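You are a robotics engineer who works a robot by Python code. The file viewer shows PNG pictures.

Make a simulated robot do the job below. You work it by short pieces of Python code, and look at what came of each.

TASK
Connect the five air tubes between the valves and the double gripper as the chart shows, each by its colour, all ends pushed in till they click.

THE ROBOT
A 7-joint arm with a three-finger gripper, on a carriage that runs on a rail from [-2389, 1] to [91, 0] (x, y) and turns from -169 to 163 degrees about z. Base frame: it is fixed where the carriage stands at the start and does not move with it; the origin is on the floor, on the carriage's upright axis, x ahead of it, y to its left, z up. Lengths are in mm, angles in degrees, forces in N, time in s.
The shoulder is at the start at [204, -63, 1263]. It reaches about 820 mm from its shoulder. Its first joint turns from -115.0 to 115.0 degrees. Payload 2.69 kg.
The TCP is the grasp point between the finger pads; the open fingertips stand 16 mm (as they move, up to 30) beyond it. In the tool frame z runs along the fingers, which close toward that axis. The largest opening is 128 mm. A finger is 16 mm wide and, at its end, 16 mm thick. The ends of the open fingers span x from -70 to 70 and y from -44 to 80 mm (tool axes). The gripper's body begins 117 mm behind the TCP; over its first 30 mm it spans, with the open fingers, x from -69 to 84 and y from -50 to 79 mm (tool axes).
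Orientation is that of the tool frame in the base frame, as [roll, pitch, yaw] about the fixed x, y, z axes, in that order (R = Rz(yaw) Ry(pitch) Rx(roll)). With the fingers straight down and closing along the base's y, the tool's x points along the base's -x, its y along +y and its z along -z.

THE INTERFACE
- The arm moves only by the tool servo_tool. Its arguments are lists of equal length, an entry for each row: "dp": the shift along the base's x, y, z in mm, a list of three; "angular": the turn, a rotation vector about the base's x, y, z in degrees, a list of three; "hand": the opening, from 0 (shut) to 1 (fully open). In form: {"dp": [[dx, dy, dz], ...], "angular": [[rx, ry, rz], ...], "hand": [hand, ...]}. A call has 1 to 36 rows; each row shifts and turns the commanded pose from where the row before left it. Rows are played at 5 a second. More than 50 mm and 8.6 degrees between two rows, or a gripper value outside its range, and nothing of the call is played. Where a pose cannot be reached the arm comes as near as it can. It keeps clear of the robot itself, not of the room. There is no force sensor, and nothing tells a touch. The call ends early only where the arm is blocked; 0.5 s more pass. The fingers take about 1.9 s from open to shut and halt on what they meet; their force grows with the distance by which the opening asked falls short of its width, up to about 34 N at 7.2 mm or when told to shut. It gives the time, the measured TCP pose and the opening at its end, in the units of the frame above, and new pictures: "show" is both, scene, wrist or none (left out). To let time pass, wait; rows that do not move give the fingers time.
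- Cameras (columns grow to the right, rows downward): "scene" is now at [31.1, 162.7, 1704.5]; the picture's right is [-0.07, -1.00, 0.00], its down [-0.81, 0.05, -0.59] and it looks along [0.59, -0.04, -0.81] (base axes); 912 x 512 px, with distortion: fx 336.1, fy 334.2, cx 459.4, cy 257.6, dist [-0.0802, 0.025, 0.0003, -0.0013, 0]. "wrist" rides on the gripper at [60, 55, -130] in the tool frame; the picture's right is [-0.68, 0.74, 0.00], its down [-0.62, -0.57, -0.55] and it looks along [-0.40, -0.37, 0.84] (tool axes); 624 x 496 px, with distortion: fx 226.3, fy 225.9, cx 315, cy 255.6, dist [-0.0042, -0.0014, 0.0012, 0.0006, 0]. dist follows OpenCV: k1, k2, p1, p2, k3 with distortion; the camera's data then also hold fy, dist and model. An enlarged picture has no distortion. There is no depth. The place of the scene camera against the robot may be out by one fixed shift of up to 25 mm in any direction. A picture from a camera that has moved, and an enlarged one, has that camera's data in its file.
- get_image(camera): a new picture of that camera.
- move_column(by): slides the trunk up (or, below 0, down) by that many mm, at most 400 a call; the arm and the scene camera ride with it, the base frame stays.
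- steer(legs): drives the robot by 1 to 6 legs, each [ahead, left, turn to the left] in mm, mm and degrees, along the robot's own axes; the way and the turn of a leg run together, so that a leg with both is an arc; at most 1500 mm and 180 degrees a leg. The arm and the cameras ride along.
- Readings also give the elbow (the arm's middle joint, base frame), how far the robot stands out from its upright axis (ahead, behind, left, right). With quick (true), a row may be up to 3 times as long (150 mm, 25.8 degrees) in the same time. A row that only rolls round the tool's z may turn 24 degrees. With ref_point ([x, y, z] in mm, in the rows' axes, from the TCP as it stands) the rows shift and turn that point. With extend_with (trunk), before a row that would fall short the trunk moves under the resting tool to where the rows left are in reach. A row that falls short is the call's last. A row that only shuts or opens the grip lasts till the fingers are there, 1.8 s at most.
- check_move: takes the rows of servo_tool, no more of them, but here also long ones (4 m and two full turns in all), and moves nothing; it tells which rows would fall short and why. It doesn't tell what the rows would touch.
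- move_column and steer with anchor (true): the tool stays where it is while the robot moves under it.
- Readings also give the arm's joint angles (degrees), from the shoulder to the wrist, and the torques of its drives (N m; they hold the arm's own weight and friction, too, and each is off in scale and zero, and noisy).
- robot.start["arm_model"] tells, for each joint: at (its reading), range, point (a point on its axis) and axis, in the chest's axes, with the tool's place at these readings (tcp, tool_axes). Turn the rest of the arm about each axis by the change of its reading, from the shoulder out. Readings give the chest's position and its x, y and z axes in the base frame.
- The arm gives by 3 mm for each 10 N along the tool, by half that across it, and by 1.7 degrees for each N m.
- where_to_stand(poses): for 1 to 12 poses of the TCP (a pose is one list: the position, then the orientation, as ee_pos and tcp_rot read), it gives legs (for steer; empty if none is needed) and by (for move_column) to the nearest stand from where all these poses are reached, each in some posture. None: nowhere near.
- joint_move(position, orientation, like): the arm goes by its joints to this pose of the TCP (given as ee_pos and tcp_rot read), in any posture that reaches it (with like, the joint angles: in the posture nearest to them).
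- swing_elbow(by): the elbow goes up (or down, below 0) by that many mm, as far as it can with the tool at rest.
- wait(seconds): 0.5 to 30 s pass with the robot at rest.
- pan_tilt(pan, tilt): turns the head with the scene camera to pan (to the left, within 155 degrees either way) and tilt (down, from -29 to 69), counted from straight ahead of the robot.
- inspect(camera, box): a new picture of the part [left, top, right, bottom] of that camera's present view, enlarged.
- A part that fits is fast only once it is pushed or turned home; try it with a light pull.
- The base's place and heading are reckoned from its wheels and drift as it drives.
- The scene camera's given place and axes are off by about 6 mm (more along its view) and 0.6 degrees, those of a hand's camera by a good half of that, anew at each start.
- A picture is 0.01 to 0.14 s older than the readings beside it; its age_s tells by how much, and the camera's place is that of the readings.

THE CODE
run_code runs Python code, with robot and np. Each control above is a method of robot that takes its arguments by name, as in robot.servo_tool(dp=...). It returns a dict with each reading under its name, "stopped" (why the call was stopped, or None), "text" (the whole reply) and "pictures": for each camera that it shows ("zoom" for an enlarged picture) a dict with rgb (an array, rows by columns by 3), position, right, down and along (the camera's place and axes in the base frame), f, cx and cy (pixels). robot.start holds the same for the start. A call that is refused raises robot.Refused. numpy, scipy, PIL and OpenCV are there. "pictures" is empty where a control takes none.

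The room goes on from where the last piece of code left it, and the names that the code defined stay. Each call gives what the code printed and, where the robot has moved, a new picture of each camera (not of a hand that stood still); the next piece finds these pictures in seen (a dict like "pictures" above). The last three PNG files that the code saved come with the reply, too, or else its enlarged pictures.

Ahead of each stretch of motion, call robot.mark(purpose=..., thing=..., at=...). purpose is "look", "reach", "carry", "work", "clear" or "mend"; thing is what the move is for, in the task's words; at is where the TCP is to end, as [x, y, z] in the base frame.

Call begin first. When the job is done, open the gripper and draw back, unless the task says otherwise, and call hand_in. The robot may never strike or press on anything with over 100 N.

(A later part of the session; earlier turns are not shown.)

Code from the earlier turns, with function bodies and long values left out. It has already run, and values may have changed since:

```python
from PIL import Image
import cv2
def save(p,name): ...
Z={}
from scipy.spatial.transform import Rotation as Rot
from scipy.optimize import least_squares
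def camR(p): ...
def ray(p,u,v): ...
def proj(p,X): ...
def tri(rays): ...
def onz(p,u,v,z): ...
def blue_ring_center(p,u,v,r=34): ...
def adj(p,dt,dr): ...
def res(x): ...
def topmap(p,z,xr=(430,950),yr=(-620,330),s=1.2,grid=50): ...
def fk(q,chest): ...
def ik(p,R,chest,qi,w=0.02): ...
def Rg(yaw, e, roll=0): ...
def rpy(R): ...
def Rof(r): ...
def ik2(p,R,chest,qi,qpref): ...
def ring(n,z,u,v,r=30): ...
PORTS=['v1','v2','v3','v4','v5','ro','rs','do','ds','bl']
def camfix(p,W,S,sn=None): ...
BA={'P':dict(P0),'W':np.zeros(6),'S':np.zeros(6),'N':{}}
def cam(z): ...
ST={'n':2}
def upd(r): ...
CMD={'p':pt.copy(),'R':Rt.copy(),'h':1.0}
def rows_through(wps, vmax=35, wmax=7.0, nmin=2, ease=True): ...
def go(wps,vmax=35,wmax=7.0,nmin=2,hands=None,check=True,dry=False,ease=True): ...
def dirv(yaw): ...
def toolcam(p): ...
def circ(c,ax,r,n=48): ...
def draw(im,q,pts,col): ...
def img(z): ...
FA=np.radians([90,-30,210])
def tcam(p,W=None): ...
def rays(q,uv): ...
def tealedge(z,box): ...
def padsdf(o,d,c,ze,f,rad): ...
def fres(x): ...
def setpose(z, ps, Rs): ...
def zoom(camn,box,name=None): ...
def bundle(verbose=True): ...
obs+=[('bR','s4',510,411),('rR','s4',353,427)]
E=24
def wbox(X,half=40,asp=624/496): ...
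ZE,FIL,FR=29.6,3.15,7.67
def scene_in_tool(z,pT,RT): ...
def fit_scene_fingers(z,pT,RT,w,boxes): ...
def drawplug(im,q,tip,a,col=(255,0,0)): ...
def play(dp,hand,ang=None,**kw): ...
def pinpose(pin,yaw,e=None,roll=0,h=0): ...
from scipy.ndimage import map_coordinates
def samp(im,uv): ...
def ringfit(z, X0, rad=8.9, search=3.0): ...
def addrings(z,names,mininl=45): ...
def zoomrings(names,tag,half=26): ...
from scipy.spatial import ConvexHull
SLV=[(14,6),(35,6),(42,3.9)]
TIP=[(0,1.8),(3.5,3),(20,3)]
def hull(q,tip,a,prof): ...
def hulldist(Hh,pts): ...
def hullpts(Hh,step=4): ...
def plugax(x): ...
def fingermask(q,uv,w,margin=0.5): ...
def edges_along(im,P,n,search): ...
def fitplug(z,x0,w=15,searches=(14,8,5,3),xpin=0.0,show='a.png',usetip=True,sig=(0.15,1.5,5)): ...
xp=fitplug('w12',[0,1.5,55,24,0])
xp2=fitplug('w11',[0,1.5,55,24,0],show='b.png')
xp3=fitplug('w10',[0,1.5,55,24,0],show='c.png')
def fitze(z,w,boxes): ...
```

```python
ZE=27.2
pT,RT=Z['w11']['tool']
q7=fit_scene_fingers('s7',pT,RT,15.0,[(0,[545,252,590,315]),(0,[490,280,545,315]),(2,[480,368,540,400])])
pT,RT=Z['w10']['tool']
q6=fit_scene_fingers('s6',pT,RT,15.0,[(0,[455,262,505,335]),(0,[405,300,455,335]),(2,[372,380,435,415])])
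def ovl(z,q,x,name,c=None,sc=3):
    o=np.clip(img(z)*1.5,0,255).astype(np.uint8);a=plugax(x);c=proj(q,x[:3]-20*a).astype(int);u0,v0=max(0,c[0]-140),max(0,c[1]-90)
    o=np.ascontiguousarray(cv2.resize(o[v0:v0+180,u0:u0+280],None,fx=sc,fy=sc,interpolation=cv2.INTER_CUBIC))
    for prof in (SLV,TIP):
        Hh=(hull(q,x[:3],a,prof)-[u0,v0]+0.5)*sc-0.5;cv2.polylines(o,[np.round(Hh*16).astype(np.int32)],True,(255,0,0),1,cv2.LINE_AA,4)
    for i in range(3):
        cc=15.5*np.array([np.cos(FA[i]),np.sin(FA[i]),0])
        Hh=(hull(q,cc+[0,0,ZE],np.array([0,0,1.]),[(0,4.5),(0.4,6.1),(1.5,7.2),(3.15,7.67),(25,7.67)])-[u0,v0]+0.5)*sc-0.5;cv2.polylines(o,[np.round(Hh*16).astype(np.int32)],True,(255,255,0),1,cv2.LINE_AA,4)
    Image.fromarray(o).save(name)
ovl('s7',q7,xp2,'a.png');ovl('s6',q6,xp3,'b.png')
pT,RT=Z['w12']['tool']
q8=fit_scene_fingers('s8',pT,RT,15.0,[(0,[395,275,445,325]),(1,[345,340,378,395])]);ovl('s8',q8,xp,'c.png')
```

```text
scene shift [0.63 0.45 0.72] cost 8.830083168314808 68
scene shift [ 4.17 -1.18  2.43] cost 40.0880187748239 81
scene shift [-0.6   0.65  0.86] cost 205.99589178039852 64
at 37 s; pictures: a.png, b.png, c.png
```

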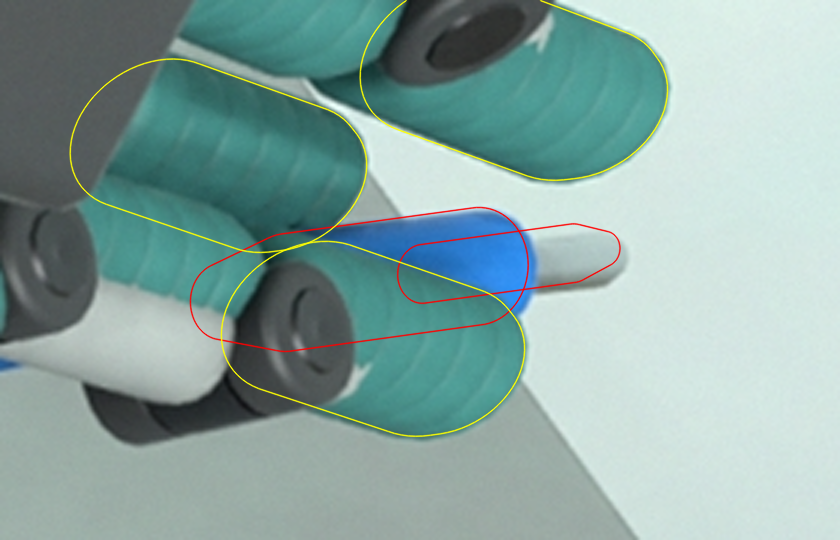

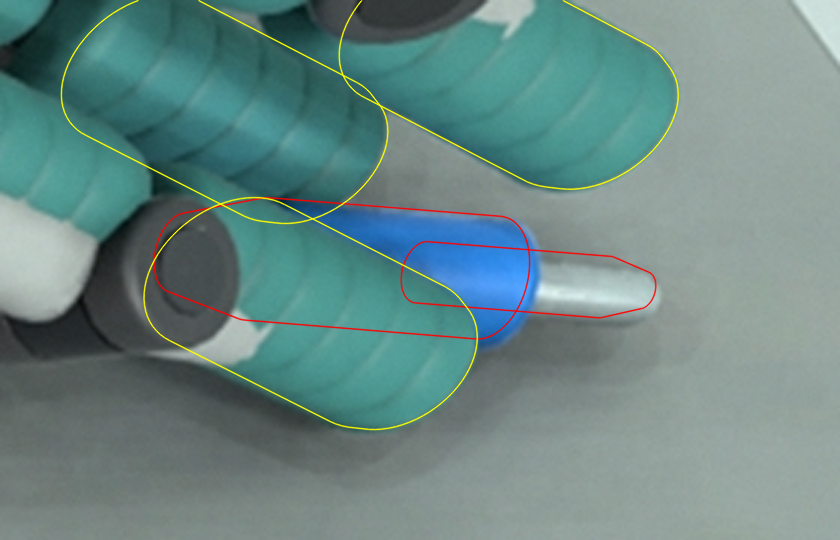

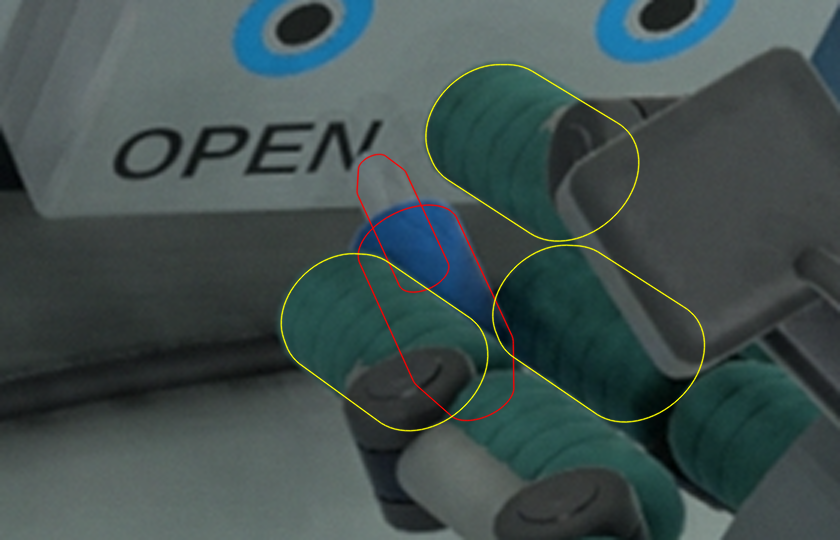

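```python
XPIN=-0.4
xp=fitplug('w12',xp,xpin=XPIN,show=None)
def toolpose_ba(z):
    # true tool pose at a wrist picture, from the adjusted camera
    q=cam(z);t=tcam(Z[z]);R=camR(q).T@camR(t);return np.array(q['position'])-R@np.array(t['position']),R
pT,RT=toolpose_ba('r8do')
print('tool',pT,'cmd',CMD['p'],np.degrees(Rot.from_matrix(RT@CMD['R'].T).as_rotvec()))
tipw=RT@xp[:3]+pT;aw=RT@plugax(xp);print('tip',tipw,'axis',aw,'port-tip',BA['P']['do']-tipw)
def align(tipw,aw,goal,n=3,turn=1.0,hand=0):
    # shift the tip to goal and turn the plug's axis to +x
    w=np.cross(aw,[1,0,0])*turn;Rw=Rot.from_rotvec(w).as_matrix()
    off=tipw-pT
    p=CMD['p']+(np.array(goal)-tipw)+off-Rw@off
    return go([(p,Rw@CMD['R'],hand)],vmax=12,nmin=n)
robot.mark(purpose='work',thing='blue air tube, right end into DONE OPEN',at=list(CMD['p']+BA['P']['do']-tipw+[14,0,0]))
align(tipw,aw,BA['P']['do']-[3,0,0])
zoomrings(['ro','rs','ds','bl'],'r9');zoom('wrist',[262,192,366,275],'w14');zoom('scene',[585,160,645,194],'s9')
```

```text
plug tip [-0.31  2.43 51.41] pitch,yaw [25.27  0.06] sd [0.17 0.18 0.42 0.41 0.24] pin [-0.34 -9.33 26.5 ] len 27.5 cost 17.4 128
tool [ 755.61 -282.15  922.4 ] cmd [ 755.45 -282.24  923.39] [-0.03  0.05 -0.1 ]
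tip [ 803.55 -282.55  903.67] axis [ 1.   -0.    0.02] port-tip [26.35  0.65  0.12]
t 38.9 p [ 778.7 -281.5  924. ] rot [115.1, -0.1, 90.0] w 15.0 q [43.2, -9.7, 49.0, 120.3, -18.9, -65.9, 115.1] tq [-0.57, 0.35, -13.4, -3.8, 0.21, -1.64, -0.02]  
  rows 3 err [-0.5   0.12 -0.52] [ 0.1  -0.12 -0.03]
ro r9ro [289.77 221.4 ] 8.77 72 pred [290.72 213.62]
rs r9rs [296.24 229.8 ] 8.77 72 pred [296.92 223.14]
ds none
bl r9bl [317.54 244.88] 8.76 72 pred [318.16 242.08]
at 43 s; pictures: scene, wrist, 068_zoom.png, 069_zoom.png, 070_zoom.png
```

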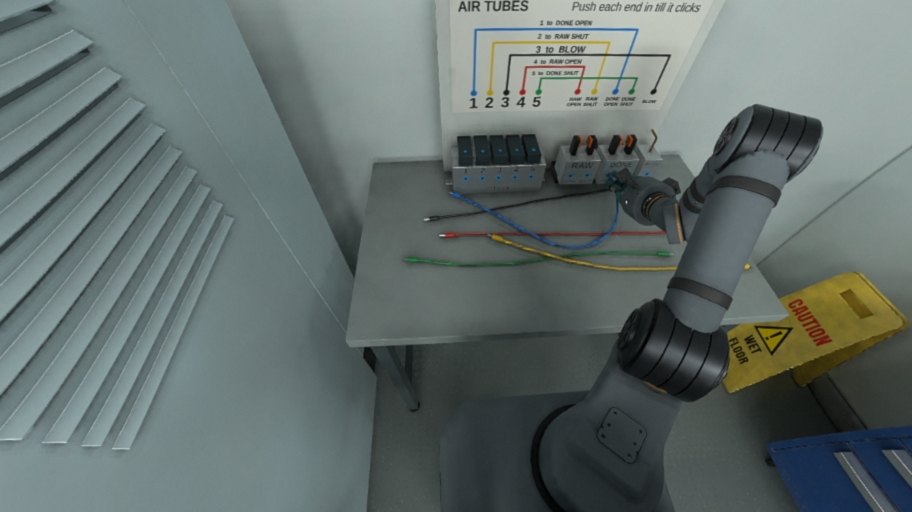

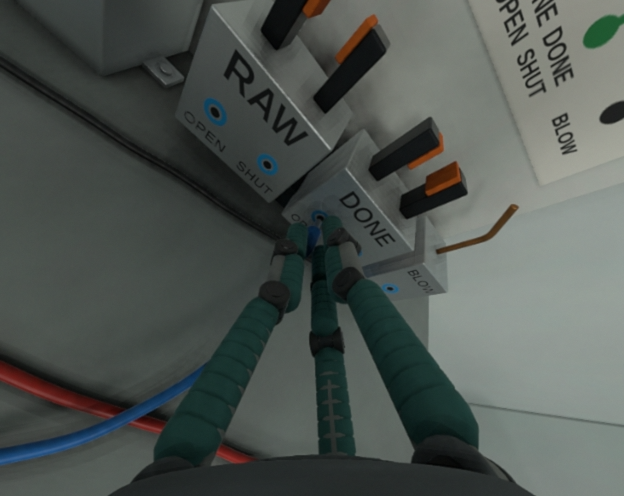

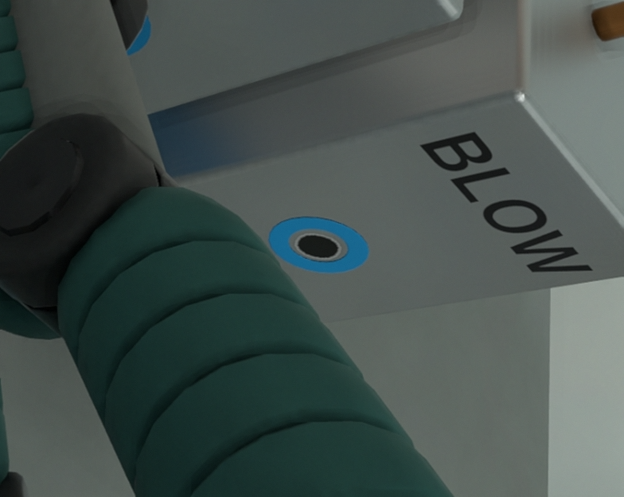

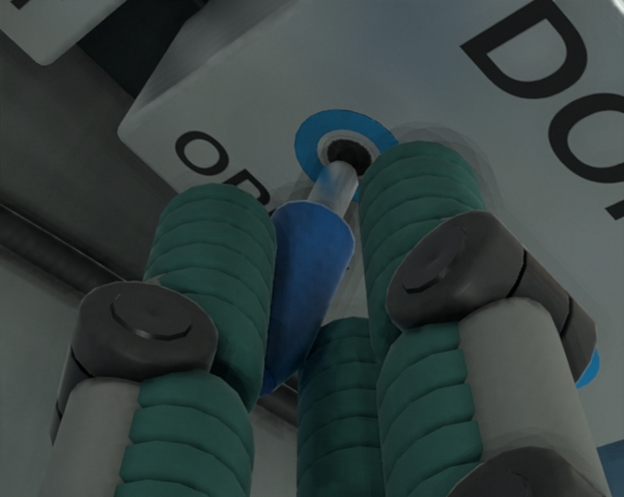

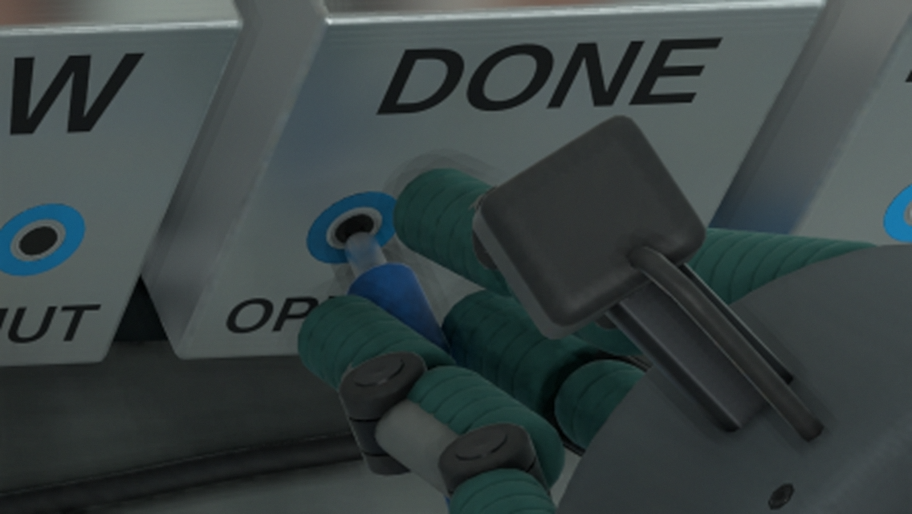

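```python
def station_fit(st):
    oo=[o for o in obs if Z[o[1]]['st']==st and o[0] in PORTS]
    def f(n):
        r=[n[:3]/1.0,n[3:]/0.08]
        for o in oo: r.append((proj(camfix(Z[o[1]],BA['W'],BA['S'],n),BA['P'][o[0]])-o[2:4])/0.6)
        return np.concatenate(r)
    s=least_squares(f,np.zeros(6));BA['N'][st]=s.x;print('station',st,s.x,'cost',round(s.cost,1),len(oo),'sd',np.sqrt(np.diag(np.linalg.inv(s.jac.T@s.jac)))[:3])
st=Z['w14']['st'];station_fit(st)
addrings('w14',['do'],30)
xp=fitplug('w14',xp,xpin=XPIN,searches=(5,3))
pT,RT=toolpose_ba('w14');tipw=RT@xp[:3]+pT;aw=RT@plugax(xp);print('tool',pT-CMD['p'],'tip',tipw,'axis',aw,'port-tip',BA['P']['do']-tipw)
```

```text
station w9 [ 0.43  0.51  0.44  0.03 -0.01 -0.06] cost 0.9 3 sd [0.23 0.25 0.24]
do w14 [349.56 156.53] 8.72 40 pred [349.05 156.29]
plug tip [-0.13  2.39 51.71] pitch,yaw [25.77  0.59] sd [0.15 0.17 0.38 0.43 0.23] pin [-0.41 -9.78 26.5 ] len 28.0 cost 13.6 129
tool [-0.45  0.02 -0.77] tip [ 826.62 -281.71  904.04] axis [1.   0.01 0.01] port-tip [ 3.28 -0.2  -0.25]
at 43 s; pictures: a.png
```

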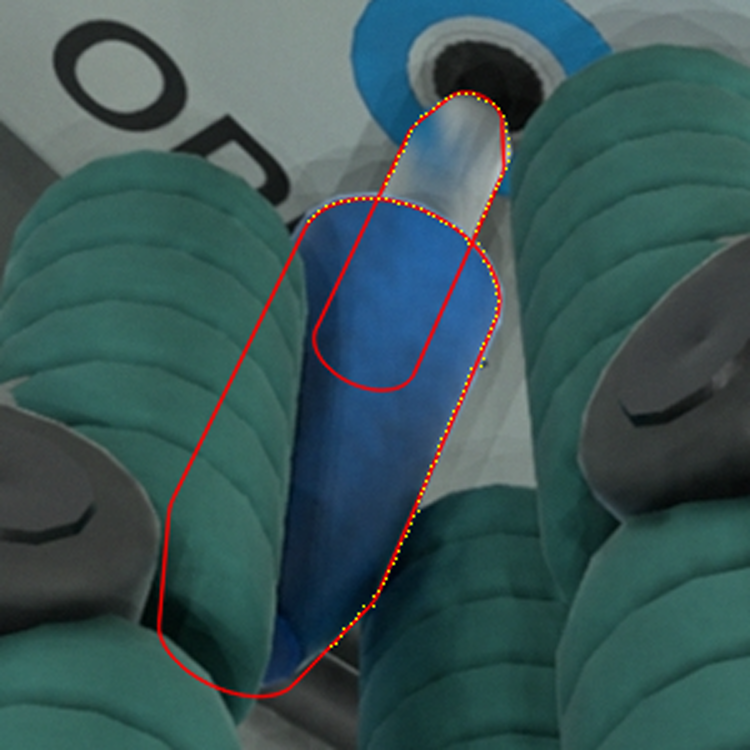

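```python
play([[4,-0.2,-0.2],[5,0,0],[4,0,0],[3.3,0,0],[3,0,0]],[0]*5)
def measure(tag,port,others,fit=True,show='a.png'):
    global pT,RT,tipw,aw,xp
    zoomrings_q(others,tag);zoom('wrist',[262,192,366,275],tag)
    station_fit(Z[tag]['st'])
    if fit is not None: xp=fitplug(tag,xp,w=ST['r']['gripper_width'],xpin=XPIN,usetip=fit,show=show)
    pT,RT=toolpose_ba(tag);tipw=RT@xp[:3]+pT;aw=RT@plugax(xp)
    print('tool-cmd',pT-CMD['p'],np.degrees(Rot.from_matrix(RT@CMD['R'].T).as_rotvec()),'axis',aw,'PORT-TIP',BA['P'][port]-tipw)
def zoomrings_q(names,tag):
    zoom('wrist',[0,0,624,496],'full');q=cam('full')
    for n in names:
        if (BA['P'][n]-q['position'])@np.array(q['along'])<30: continue
        uv=proj(q,BA['P'][n])
        if not(25<uv[0]<599 and 25<uv[1]<471): continue
        u=np.clip(uv[0],52,572);v=np.clip(uv[1],42,454)
        zoom('wrist',[u-52,v-41,u+52,v+41],tag+n)
        r=ringfit(tag+n,BA['P'][n])
        if r is not None and r[2]>=42 and abs(r[1]-8.78)<0.3: obs.append((n,tag+n,*r[0]))
measure('m1','do',['ro','rs','ds','bl'],fit=False)
Image.fromarray(np.clip(img('m1')*1.6,0,255).astype(np.uint8)).save('b.png')
```

```text
t 46.2 p [ 790.5 -281.9  924.2] rot [115.4, -0.2, 90.0] w 15.0 q [42.4, -9.9, 49.6, 117.0, -20.2, -62.5, 116.0] tq [-3.44, -1.99, -14.65, -7.29, 0.64, -2.25, -0.01]  
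  err [-8.   -0.08 -0.12] [ 0.2   0.18 -0.03]
station w10 [ 0.46  0.6   0.6   0.02 -0.02 -0.  ] cost 0.6 2 sd [0.3  0.26 0.3 ]
plug tip [ 0.24  2.82 52.54] pitch,yaw [25.54  1.2 ] sd [0.31 0.5  0.53 1.38 0.62] pin [-0.37 -9.62 26.5 ] len 28.9 cost 14.4 91
tool-cmd [-7.79  0.53  0.24] [ 0.19  0.15 -0.07] axis [1.   0.02 0.  ] PORT-TIP [-9.49 -0.89 -0.81]
at 50 s; pictures: scene, wrist, a.png, b.png
```

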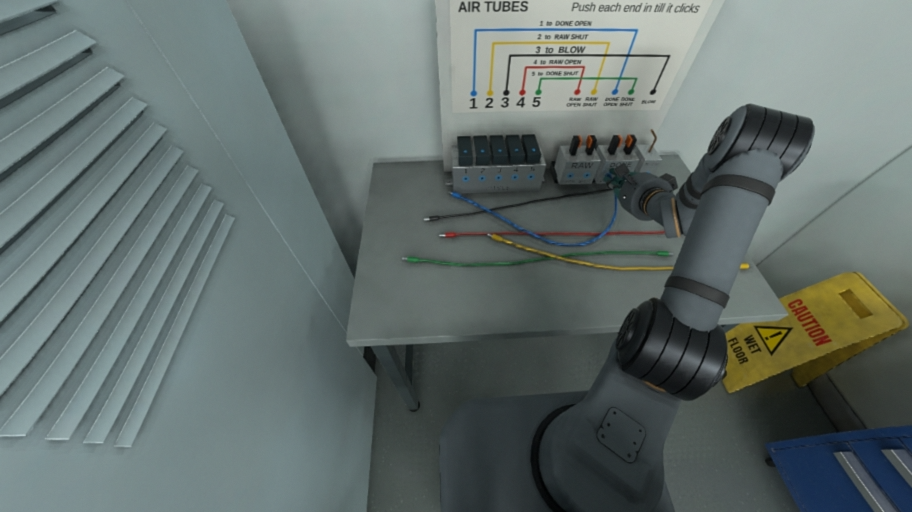

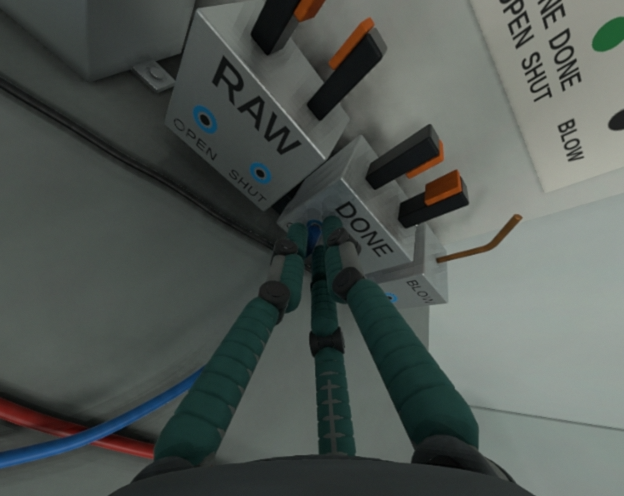

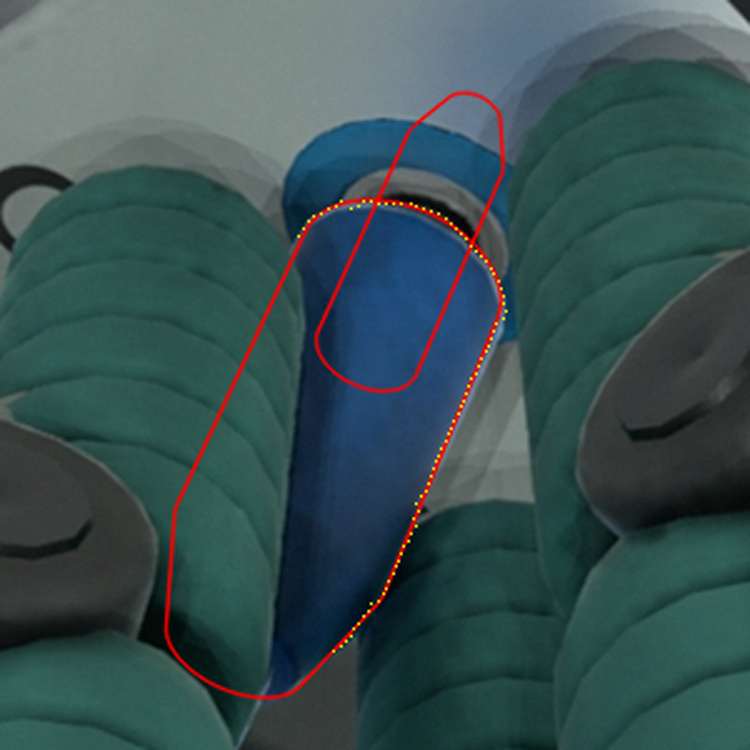

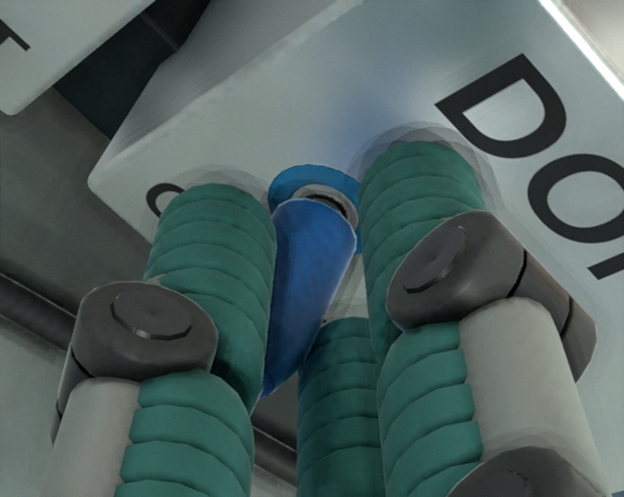

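```python
CH=np.array([85,0.3,1102.7])
def jac(q,point_tool):
    p,R,_=fk(q,CH);X=p+R@point_tool;J=np.zeros((6,7))
    for i in range(7):
        qq=q.copy();qq[i]+=0.01;p2,R2,_=fk(qq,CH)
        J[:3,i]=(p2+R2@point_tool-X)/np.radians(0.01)/1000;J[3:,i]=Rot.from_matrix(R2@R.T).as_rotvec()/np.radians(0.01)
    return J
def force(t0):
    q=np.array(ST['r']['joint angles'],float);J=jac(q,np.array([0,-5,35.]));dt=np.array(ST['r']['joint torques'])-np.array(t0)
    F=np.linalg.lstsq(J[:3].T,dt,rcond=None)[0];print('force by the hand',F,'resid',dt-J[:3].T@F,'chest',ST['r']['chest position'],ST['r']['robot x, y, heading']);return F
T0=[-0.57,0.35,-13.4,-3.8,0.21,-1.64,-0.02]
force(T0);print(ST['r']['text'])
```

```text
force by the hand [12.97 -0.77 -1.94] resid [ 0.28 -0.47 -0.08 -0.04  0.08  0.3   0.01] chest [83.2, 0.1, 1103.4] [84.2, -1.0, 0.2]
time_s: 46.2
ee_pos: [790.5, -281.9, 924.2]
tcp_rot: [115.4, -0.2, 90.0]
gripper_width: 15.0
joint angles: [42.4, -9.9, 49.6, 117.0, -20.2, -62.5, 116.0]
joint torques: [-3.44, -1.99, -14.65, -7.29, 0.64, -2.25, -0.01]
elbow: [465.5, -238.7, 1262.3]
joints allow a turn about the tool's z of: [50.0, -290.0]
trunk travel left (down, up): [-720.0, 270.0]
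robot x, y, heading: [84.2, -1.0, 0.2]
stands out: [741.0, 2685.0, 222.0, 352.0]
chest position: [83.2, 0.1, 1103.4]
chest axes: [[1.0, 0.0017, 0.0022], [-0.0017, 1.0, -0.0003], [-0.0022, 0.0003, 1.0]]
head pan, tilt: [-3.8, 54.0]
at 50 s; pictures: none, as the robot has not moved
```

```python
play([[3.5,0,0],[3.5,0,0]],[0]*2);force(T0)
measure('m2','do',['ro','rs','ds','bl'],fit=False)
Image.fromarray(np.clip(img('m2')*1.6,0,255).astype(np.uint8)).save('b.png')
```

```text
t 52.3 p [ 795.4 -282.6  926.4] rot [115.7, -0.3, 90.0] w 15.0 q [42.1, -9.9, 49.8, 115.7, -21.0, -61.0, 116.5] tq [-4.43, -2.29, -15.23, -9.59, 1.08, -2.57, 0.03]  
  err [-10.1   -0.78   2.08] [ 0.3   0.48 -0.03]
force by the hand [21.04 -2.69 -3.65] resid [ 0.27 -0.41 -0.06 -0.09 -0.04  0.28  0.06] chest [81.6, 0.9, 1102.2] [84.2, -1.0, 0.2]
station w11 [-0.02  1.08 -0.4   0.02  0.01  0.01] cost 0.7 2 sd [0.29 0.26 0.29]
plug tip [ 4.13 10.   48.15] pitch,yaw [42.01  8.77] sd [0.47 0.69 0.83 2.17 0.94] pin [-0.37 -9.5  26.5 ] len 29.5 cost 28.0 93
tool-cmd [-10.86   0.45   0.56] [ 0.28  0.47 -0.01] axis [0.95 0.15 0.28] PORT-TIP [-12.47  -4.74  -9.26]
at 56 s; pictures: scene, wrist, a.png, b.png
```

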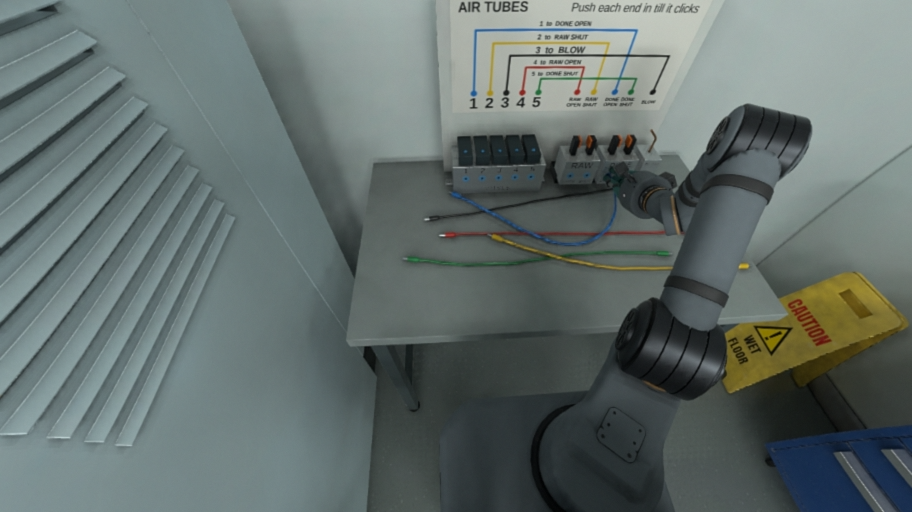

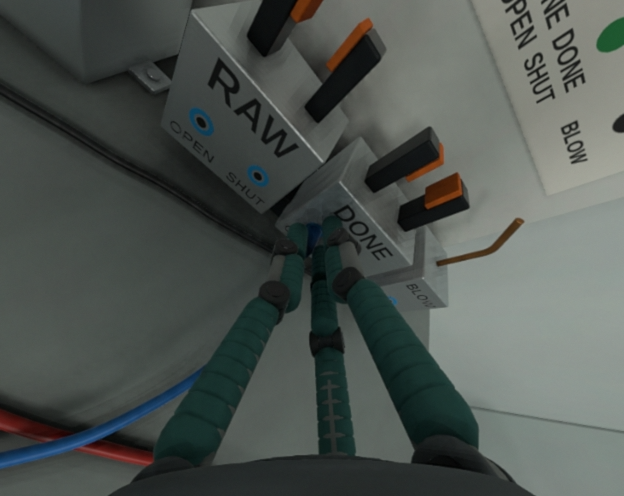

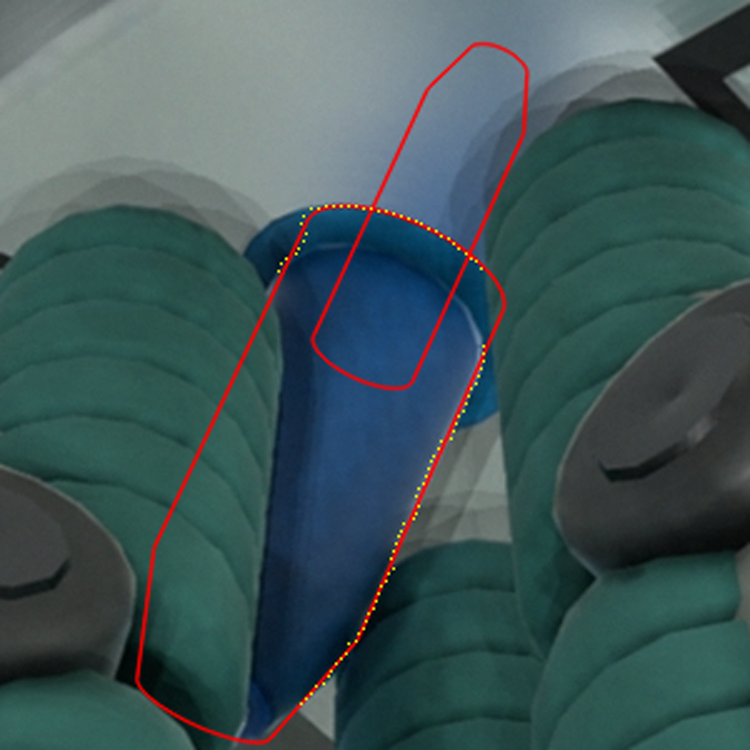

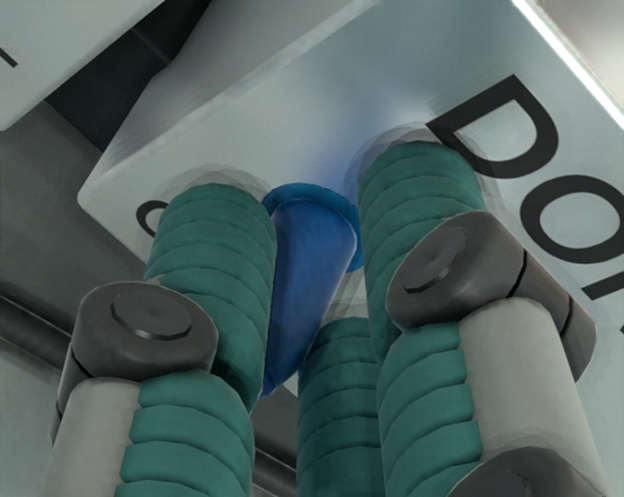

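```python
xp=np.array([-0.13,2.39,51.71,25.6,0.4])
measure('m2','do',['ro','rs'],fit=None)
play([[3,0,0]],[0]);force(T0)
measure('m3','do',['ro','rs'],fit=None)
play([[-8,0,0],[-6,0,0],[-4,0,0]],[0]*3);force(T0)
measure('m4','do',['ro','rs'],fit=None)
def side(zs,name,box=(230,110,420,330),sc=2):
    Image.fromarray(np.hstack([cv2.resize(np.clip(img(z)[box[1]:box[3],box[0]:box[2]]*1.7,0,255).astype(np.uint8),None,fx=sc,fy=sc,interpolation=cv2.INTER_CUBIC) for z in zs])).save(name)
side(['m2','m3','m4'],'a.png')
```

```text
station w11 [-0.46  1.58 -0.55  0.16  0.01 -0.12] cost 238.7 4 sd [0.25 0.25 0.25]
tool-cmd [-11.4    1.01   0.23] [ 0.42  0.47 -0.14] axis [ 1.    0.01 -0.  ] PORT-TIP [-11.83  -1.03  -0.5 ]
t 60.1 p [ 795.5 -282.6  926.6] rot [115.9, -0.2, 90.0] w 15.0 q [42.1, -10.0, 49.8, 115.4, -21.3, -60.5, 116.6] tq [-5.17, -2.63, -15.79, -11.56, 1.38, -3.04, 0.07]  
  err [-13.    -0.78   2.28] [ 0.2   0.68 -0.03]
force by the hand [27.47 -4.14 -4.71] resid [ 0.36 -0.43  0.03 -0.16 -0.19  0.13  0.11] chest [81.7, -0.3, 1102.1] [84.2, -1.0, 0.2]
station w12 [-0.21  1.4  -0.85  0.03  0.02  0.01] cost 1.5 2 sd [0.29 0.26 0.29]
tool-cmd [-13.83   0.47   0.82] [ 0.26  0.63 -0.05] axis [ 1.    0.01 -0.  ] PORT-TIP [-12.35  -0.5   -0.96]
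t 63.5 p [ 795.  -282.2  925.9] rot [114.8, 0.1, 89.9] w 14.5 q [42.2, -9.8, 49.8, 117.3, -19.0, -64.0, 115.6] tq [0.67, 0.7, -12.37, -1.2, -0.26, -1.04, -0.03]  
  err [ 4.5  -0.38  1.58] [-0.1  -0.42 -0.13]
force by the hand [-8.48  1.81  0.93] resid [ 0.07 -0.14 -0.04  0.01  0.08  0.11 -0.02] chest [86.6, -0.1, 1102.2] [82.4, -2.5, 0.0]
station w13 [ 0.62  1.36 -0.55  0.01 -0.    0.02] cost 1.4 2 sd [0.29 0.26 0.29]
tool-cmd [3.69 0.7  0.01] [-0.1  -0.62 -0.11] axis [1.   0.01 0.02] PORT-TIP [-12.3   -0.56  -1.2 ]
at 66 s; pictures: scene, wrist, a.png
```

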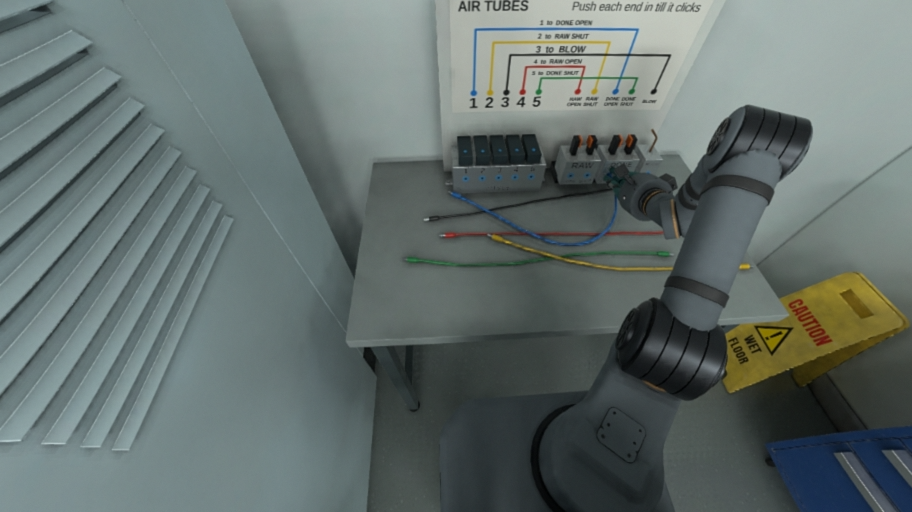

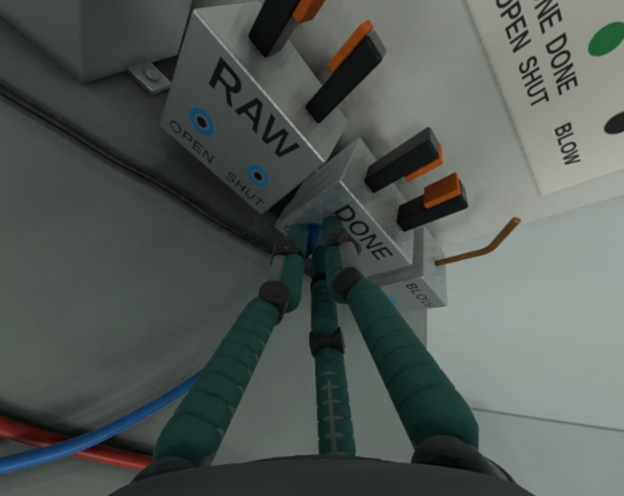

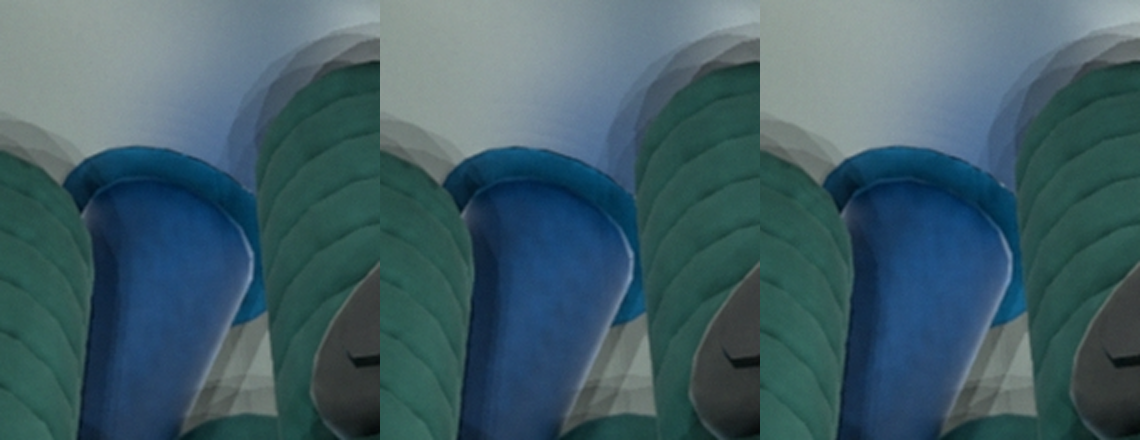

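```python
obs[:]=[o for o in obs if not o[1].startswith('m2')]
XPIN=-0.6
zoom('scene',[425,165,505,215],'s10');zoom('scene',[370,150,770,300],'s11')
Image.fromarray(topmap(cam('s11'),BA['zt'])).save('map.png')
Image.fromarray(np.clip(img('s10')*1.4,0,255).astype(np.uint8)).save('b.png')
```

```text
at 68 s; pictures: map.png, b.png
```

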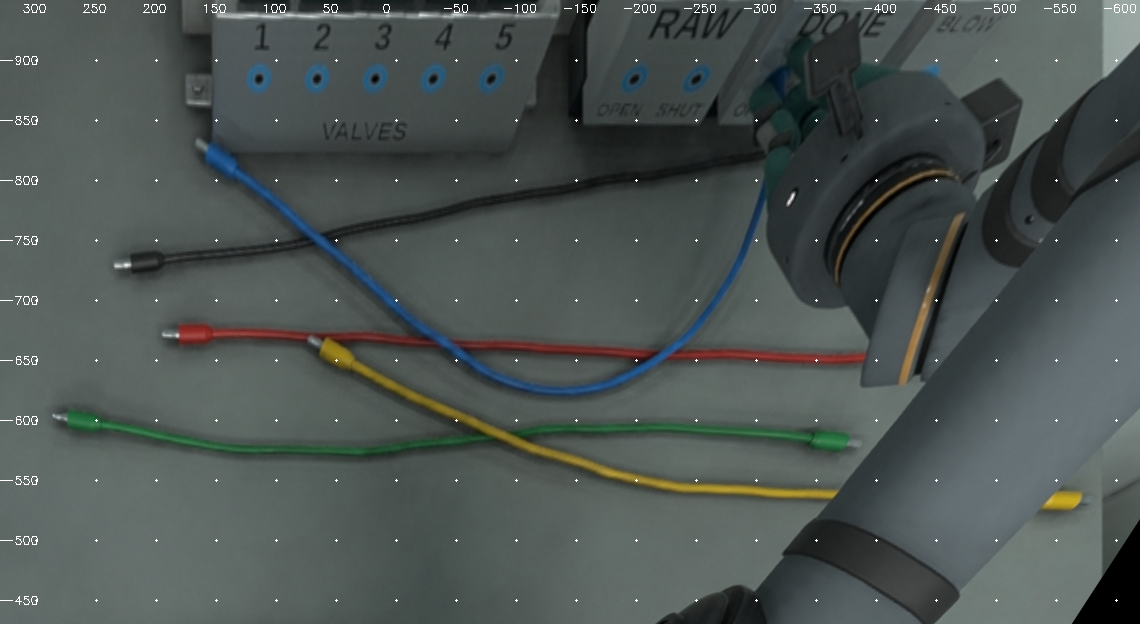

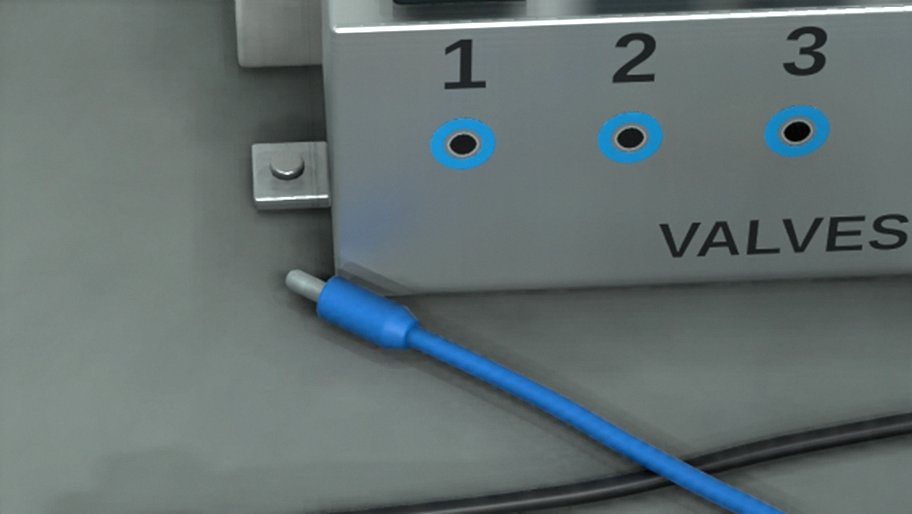

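```python
addrings('s10',['v1','v2','v3']);addrings('s11',['v4','v5','ro','rs'],30);station_fit(Z['s10']['st'])
zt=BA['zt']
def plug_on_table(z,uv,dz=0):
    pp=np.array([onz(cam(z),u,v,zt+dz) for u,v in uv]);d=pp[0]-pp[-1];yaw=np.degrees(np.arctan2(d[1],d[0]))
    print(pp,'yaw',round(yaw,1),'len',np.linalg.norm(d).round(1));return pp,yaw
pp,yaw=plug_on_table('s10',[(287,275),(328,294),(411,336)])
print('tube',[onz(cam('s10'),u,v,zt).round(1) for u,v in [(500,378),(600,432),(700,483)]])
print('block bottom edge',[onz(cam('s10'),u,v,zt-6).round(1) for u,v in [(400,295),(650,287),(900,275)]])
o,d=ray(cam('s10'),334,32);print('block top left corner',o+d*(829.4-o[0])/d[0])
```

```text
v1 s10 [462.66 143.42] 8.74 72 pred [462.2  142.52]
v2 s10 [629.83 137.09] 8.73 72 pred [629.42 136.11]
v3 s10 [796.56 130.65] 8.73 72 pred [796.2  129.72]
v4 s11 [316.63 155.84] 9.12 24 pred [316.55 156.08]
v5 s11 [351.88 154.58] 8.98 25 pred [352.13 154.72]
ro s11 [439.39 151.46] 8.87 19 pred [439.42 151.44]
rs s11 [476.5  150.22] 9.13 23 pred [477. 150.]
station s13 [ 0.04  0.04  0.09  0.   -0.01  0.  ] cost 0.0 3 sd [0.87 0.8  0.85]
[[832.77 166.8  857.02]
 [824.49 155.69 857.02]
 [806.59 133.61 857.02]] yaw 51.7 len 42.3
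tube [array([789. , 110.4, 857. ]), array([767.1,  85. , 857. ]), array([746.8,  60.2, 857. ])]
block bottom edge [array([829.3, 135.4, 851. ]), array([828.5,  65.2, 851. ]), array([829.3,  -5.4, 851. ])]
block top left corner [829.4  152.16 943.11]
at 68 s; pictures: none, as the robot has not moved
```

```python
PIN=np.array([0,-9.9,25.0]);LP=31.5;HO=24/128
def curpin(): return CMD['p']+CMD['R']@PIN
a=dirv(yaw);lf=np.array([-a[1],a[0],0]);tipL=pp[0]
hov=tipL-44*a+3*lf
robot.mark(purpose='clear',thing='blue air tube, right end',at=list(CMD['p']+[-25,0,35]))
play([[0,0,0]],[HO])
c=curpin()
robot.mark(purpose='reach',thing='blue air tube, left end',at=list(pinpose(hov,yaw)[0]))
wp=[pinpose(c+[-22,0,30],0,h=HO),pinpose([750,-190,965],10,h=HO),pinpose([765,50,935],42,h=HO),pinpose(hov+[0,0,16]-3*a,yaw,h=HO)]
go(wp,dry=True)
go(wp,vmax=40)
```

```text
t 69.5 p [ 790.7 -281.4  924. ] rot [115.0, 0.1, 89.9] w 24.4 q [42.4, -9.7, 49.7, 117.8, -19.2, -64.0, 115.5] tq [0.27, 0.14, -14.08, -3.95, 0.09, -1.43, 0.04]  
  err [ 0.2   0.42 -0.32] [-0.1  -0.22 -0.13]
15 every row is in reach
t 72.6 p [789.6 117.2 890.4] rot [113.9, 0.1, 141.9] w 24.4 q [25.0, -22.0, 57.8, 110.5, -40.5, -70.1, 120.4] tq [-0.04, 0.21, -14.17, -2.84, 0.36, -1.34, -0.03]  
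  rows 13 err [-0.06  0.22 -1.83] [ 0.02 -0.14  0.16]
at 73 s; pictures: scene, wrist
```

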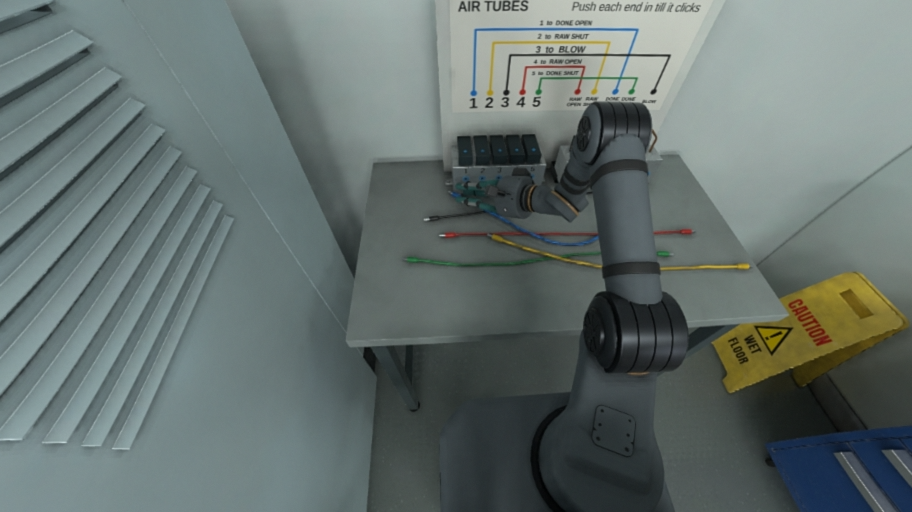

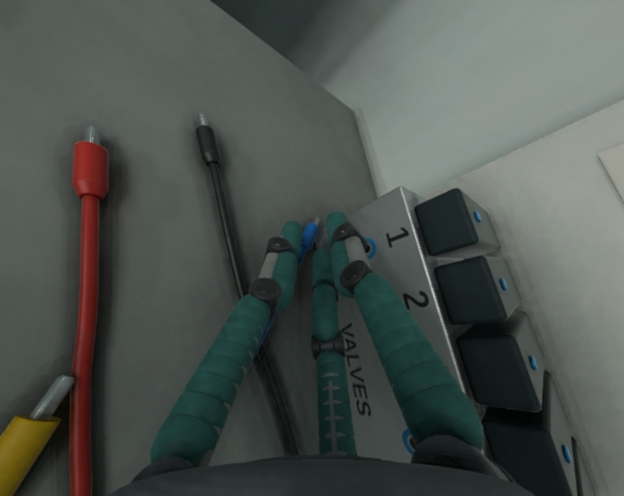

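```python
zoom('wrist',[262,192,390,294],'w15');zoom('wrist',[60,100,240,243],'w16');zoom('wrist',[0,350,130,453],'w17');zoom('wrist',[440,190,624,490],'w18');zoom('scene',[425,165,525,221],'s12')
br=lambda z,k=1.4:Image.fromarray(np.clip(img(z)*k,0,255).astype(np.uint8))
def sheet(zs,name,k=1.4):
    ims=[np.asarray(br(z,k)) for z in zs];h=max(i.shape[0] for i in ims)
    Image.fromarray(np.hstack([np.pad(i,((0,h-i.shape[0]),(0,0),(0,0))) for i in ims])).save(name)
sheet(['w15','w16'],'a.png');sheet(['w17','w18'],'b.png');sheet(['s12'],'c.png')
```

```text
at 73 s; pictures: a.png, b.png, c.png
```

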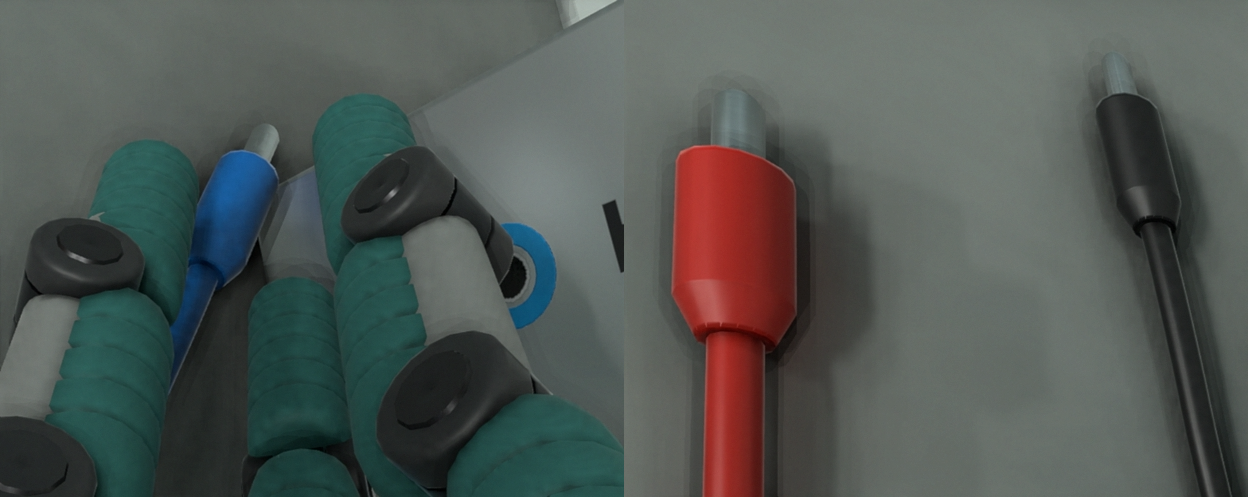

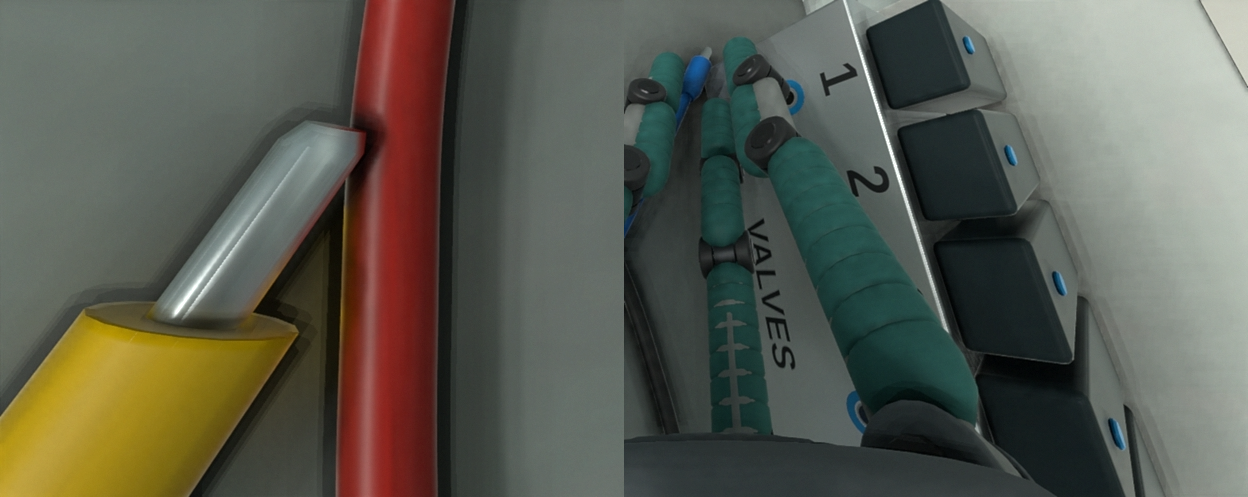

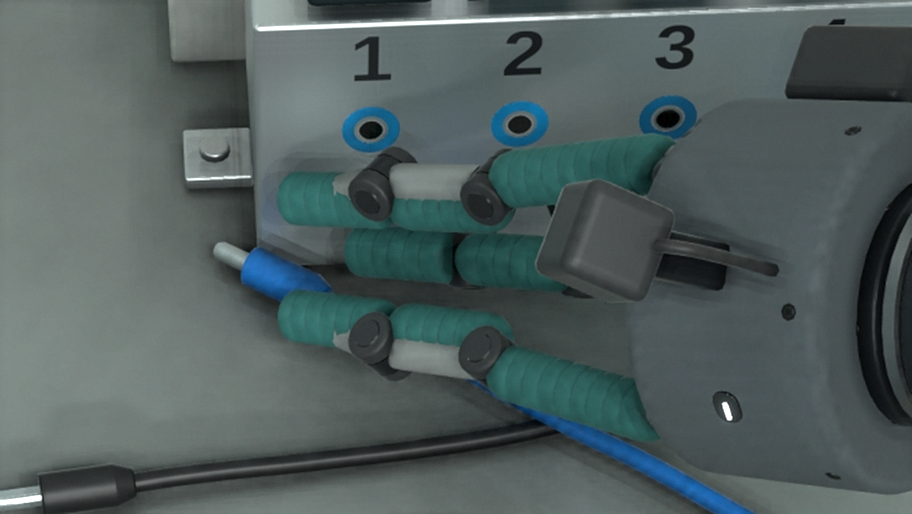

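```python
TIP=[(0,1.8),(2.5,3),(20,3)];SLV=[(14,6),(35,6),(42,3.9)]
def ax_w(yaw,pit): return np.array([np.cos(np.radians(yaw))*np.cos(np.radians(pit)),np.sin(np.radians(yaw))*np.cos(np.radians(pit)),np.sin(np.radians(pit))])
def fittable(z,tip0,yaw0,z0=None,sz=0.3,spit=0.5,searches=(16,9,5,3),w=None,show='a.png',usetip=True):
    q=cam(z);qt_=tcam(Z[z]) if Z[z]['st'][0]=='w' else None;z0=BA['zt'] if z0 is None else z0
    im=cv2.GaussianBlur(np.sqrt(np.asarray(Z[z]['rgb']).astype(float)),(0,0),1.0);x=np.r_[tip0[:2],z0,yaw0,0.];H_,W_=im.shape[:2]
    for se in searches:
        a=ax_w(*x[3:]);Hs=hull(q,x[:3],a,SLV);Ht=hull(q,x[:3],a,TIP);Hb=hull(q,x[:3],a,[(41,3.2),(70,3.6)]);EP=[]
        for kind,Hh in (('s',Hs),('t',Ht)):
            P,n=hullpts(Hh,3);keep=(P[:,0]>3)&(P[:,0]<W_-4)&(P[:,1]>3)&(P[:,1]<H_-4)
            if w is not None and qt_ is not None: m=fingermask(qt_,P,w,1.0);keep&=~(m[0]|m[1]|m[2])
            if kind=='t': keep&=hulldist(Hs,P)>4
            else: keep&=hulldist(Hb,P)>2
            P,n=P[keep],n[keep]
            if len(P)==0 or (kind=='t' and not usetip): continue
            Q,g=edges_along(im,P,n,se);EP.append((kind,Q[g>0.12]))
        def f(x):
            a=ax_w(*x[3:]);r=[hulldist(hull(q,x[:3],a,SLV if k=='s' else TIP),Q)/(1.5 if k=='s' else 2.0) for k,Q in EP if len(Q)]
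            return np.concatenate(r+[[(x[2]-25*a[2]-z0)/sz*3,x[4]/spit*3]])
        s=least_squares(f,x,loss='soft_l1');x=s.x
    print(z,'tip',x[:3],'yaw,pit',x[3:],'cost',round(s.cost,1),len(s.fun))
    if show:
        a=ax_w(*x[3:]);o=np.clip(img(z)*1.5,0,255).astype(np.uint8)
        for prof in (SLV,TIP):
            Hh=hull(q,x[:3],a,prof);cv2.polylines(o,[np.round(Hh*16).astype(np.int32)],True,(255,255,255),1,cv2.LINE_AA,4)
        Image.fromarray(o).save(show)
    return x
xr=fittable('w16',BA['P']['rL'],91,sz=30,show='a.png');xr=fittable('w16',xr,91,show=None)
xk=fittable('w16',BA['P']['kL'],97,sz=30,show=None);xk=fittable('w16',xk,97,show='b.png')
xb=fittable('w15',tipL,yaw,w=24.4,show='c.png')
print(BA['P']['rL'],BA['P']['kL'],tipL)
print('ee-cmd',ST['p']-CMD['p'],Z['w15']['tool'][0]-CMD['p'])
```

```text
w16 tip [671.62 208.95 837.41] yaw,pit [91.9   2.82] cost 71.7 192
w16 tip [670.63 207.94 857.04] yaw,pit [93.32  0.05] cost 31.1 97
w16 tip [730.52 233.85 856.76] yaw,pit [97.38  0.03] cost 6.1 146
w16 tip [730.45 233.59 857.03] yaw,pit [97.32  0.02] cost 6.8 146
w15 tip [833.04 165.95 857.01] yaw,pit [53.16 -0.08] cost 22.3 113
[672.16 194.69 857.02] [729.56 234.86 857.02] [832.77 166.8  857.02]
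ee-cmd [-0.06  0.22 -1.83] [-0.55  0.5  -1.69]
at 73 s; pictures: a.png, b.png, c.png
```

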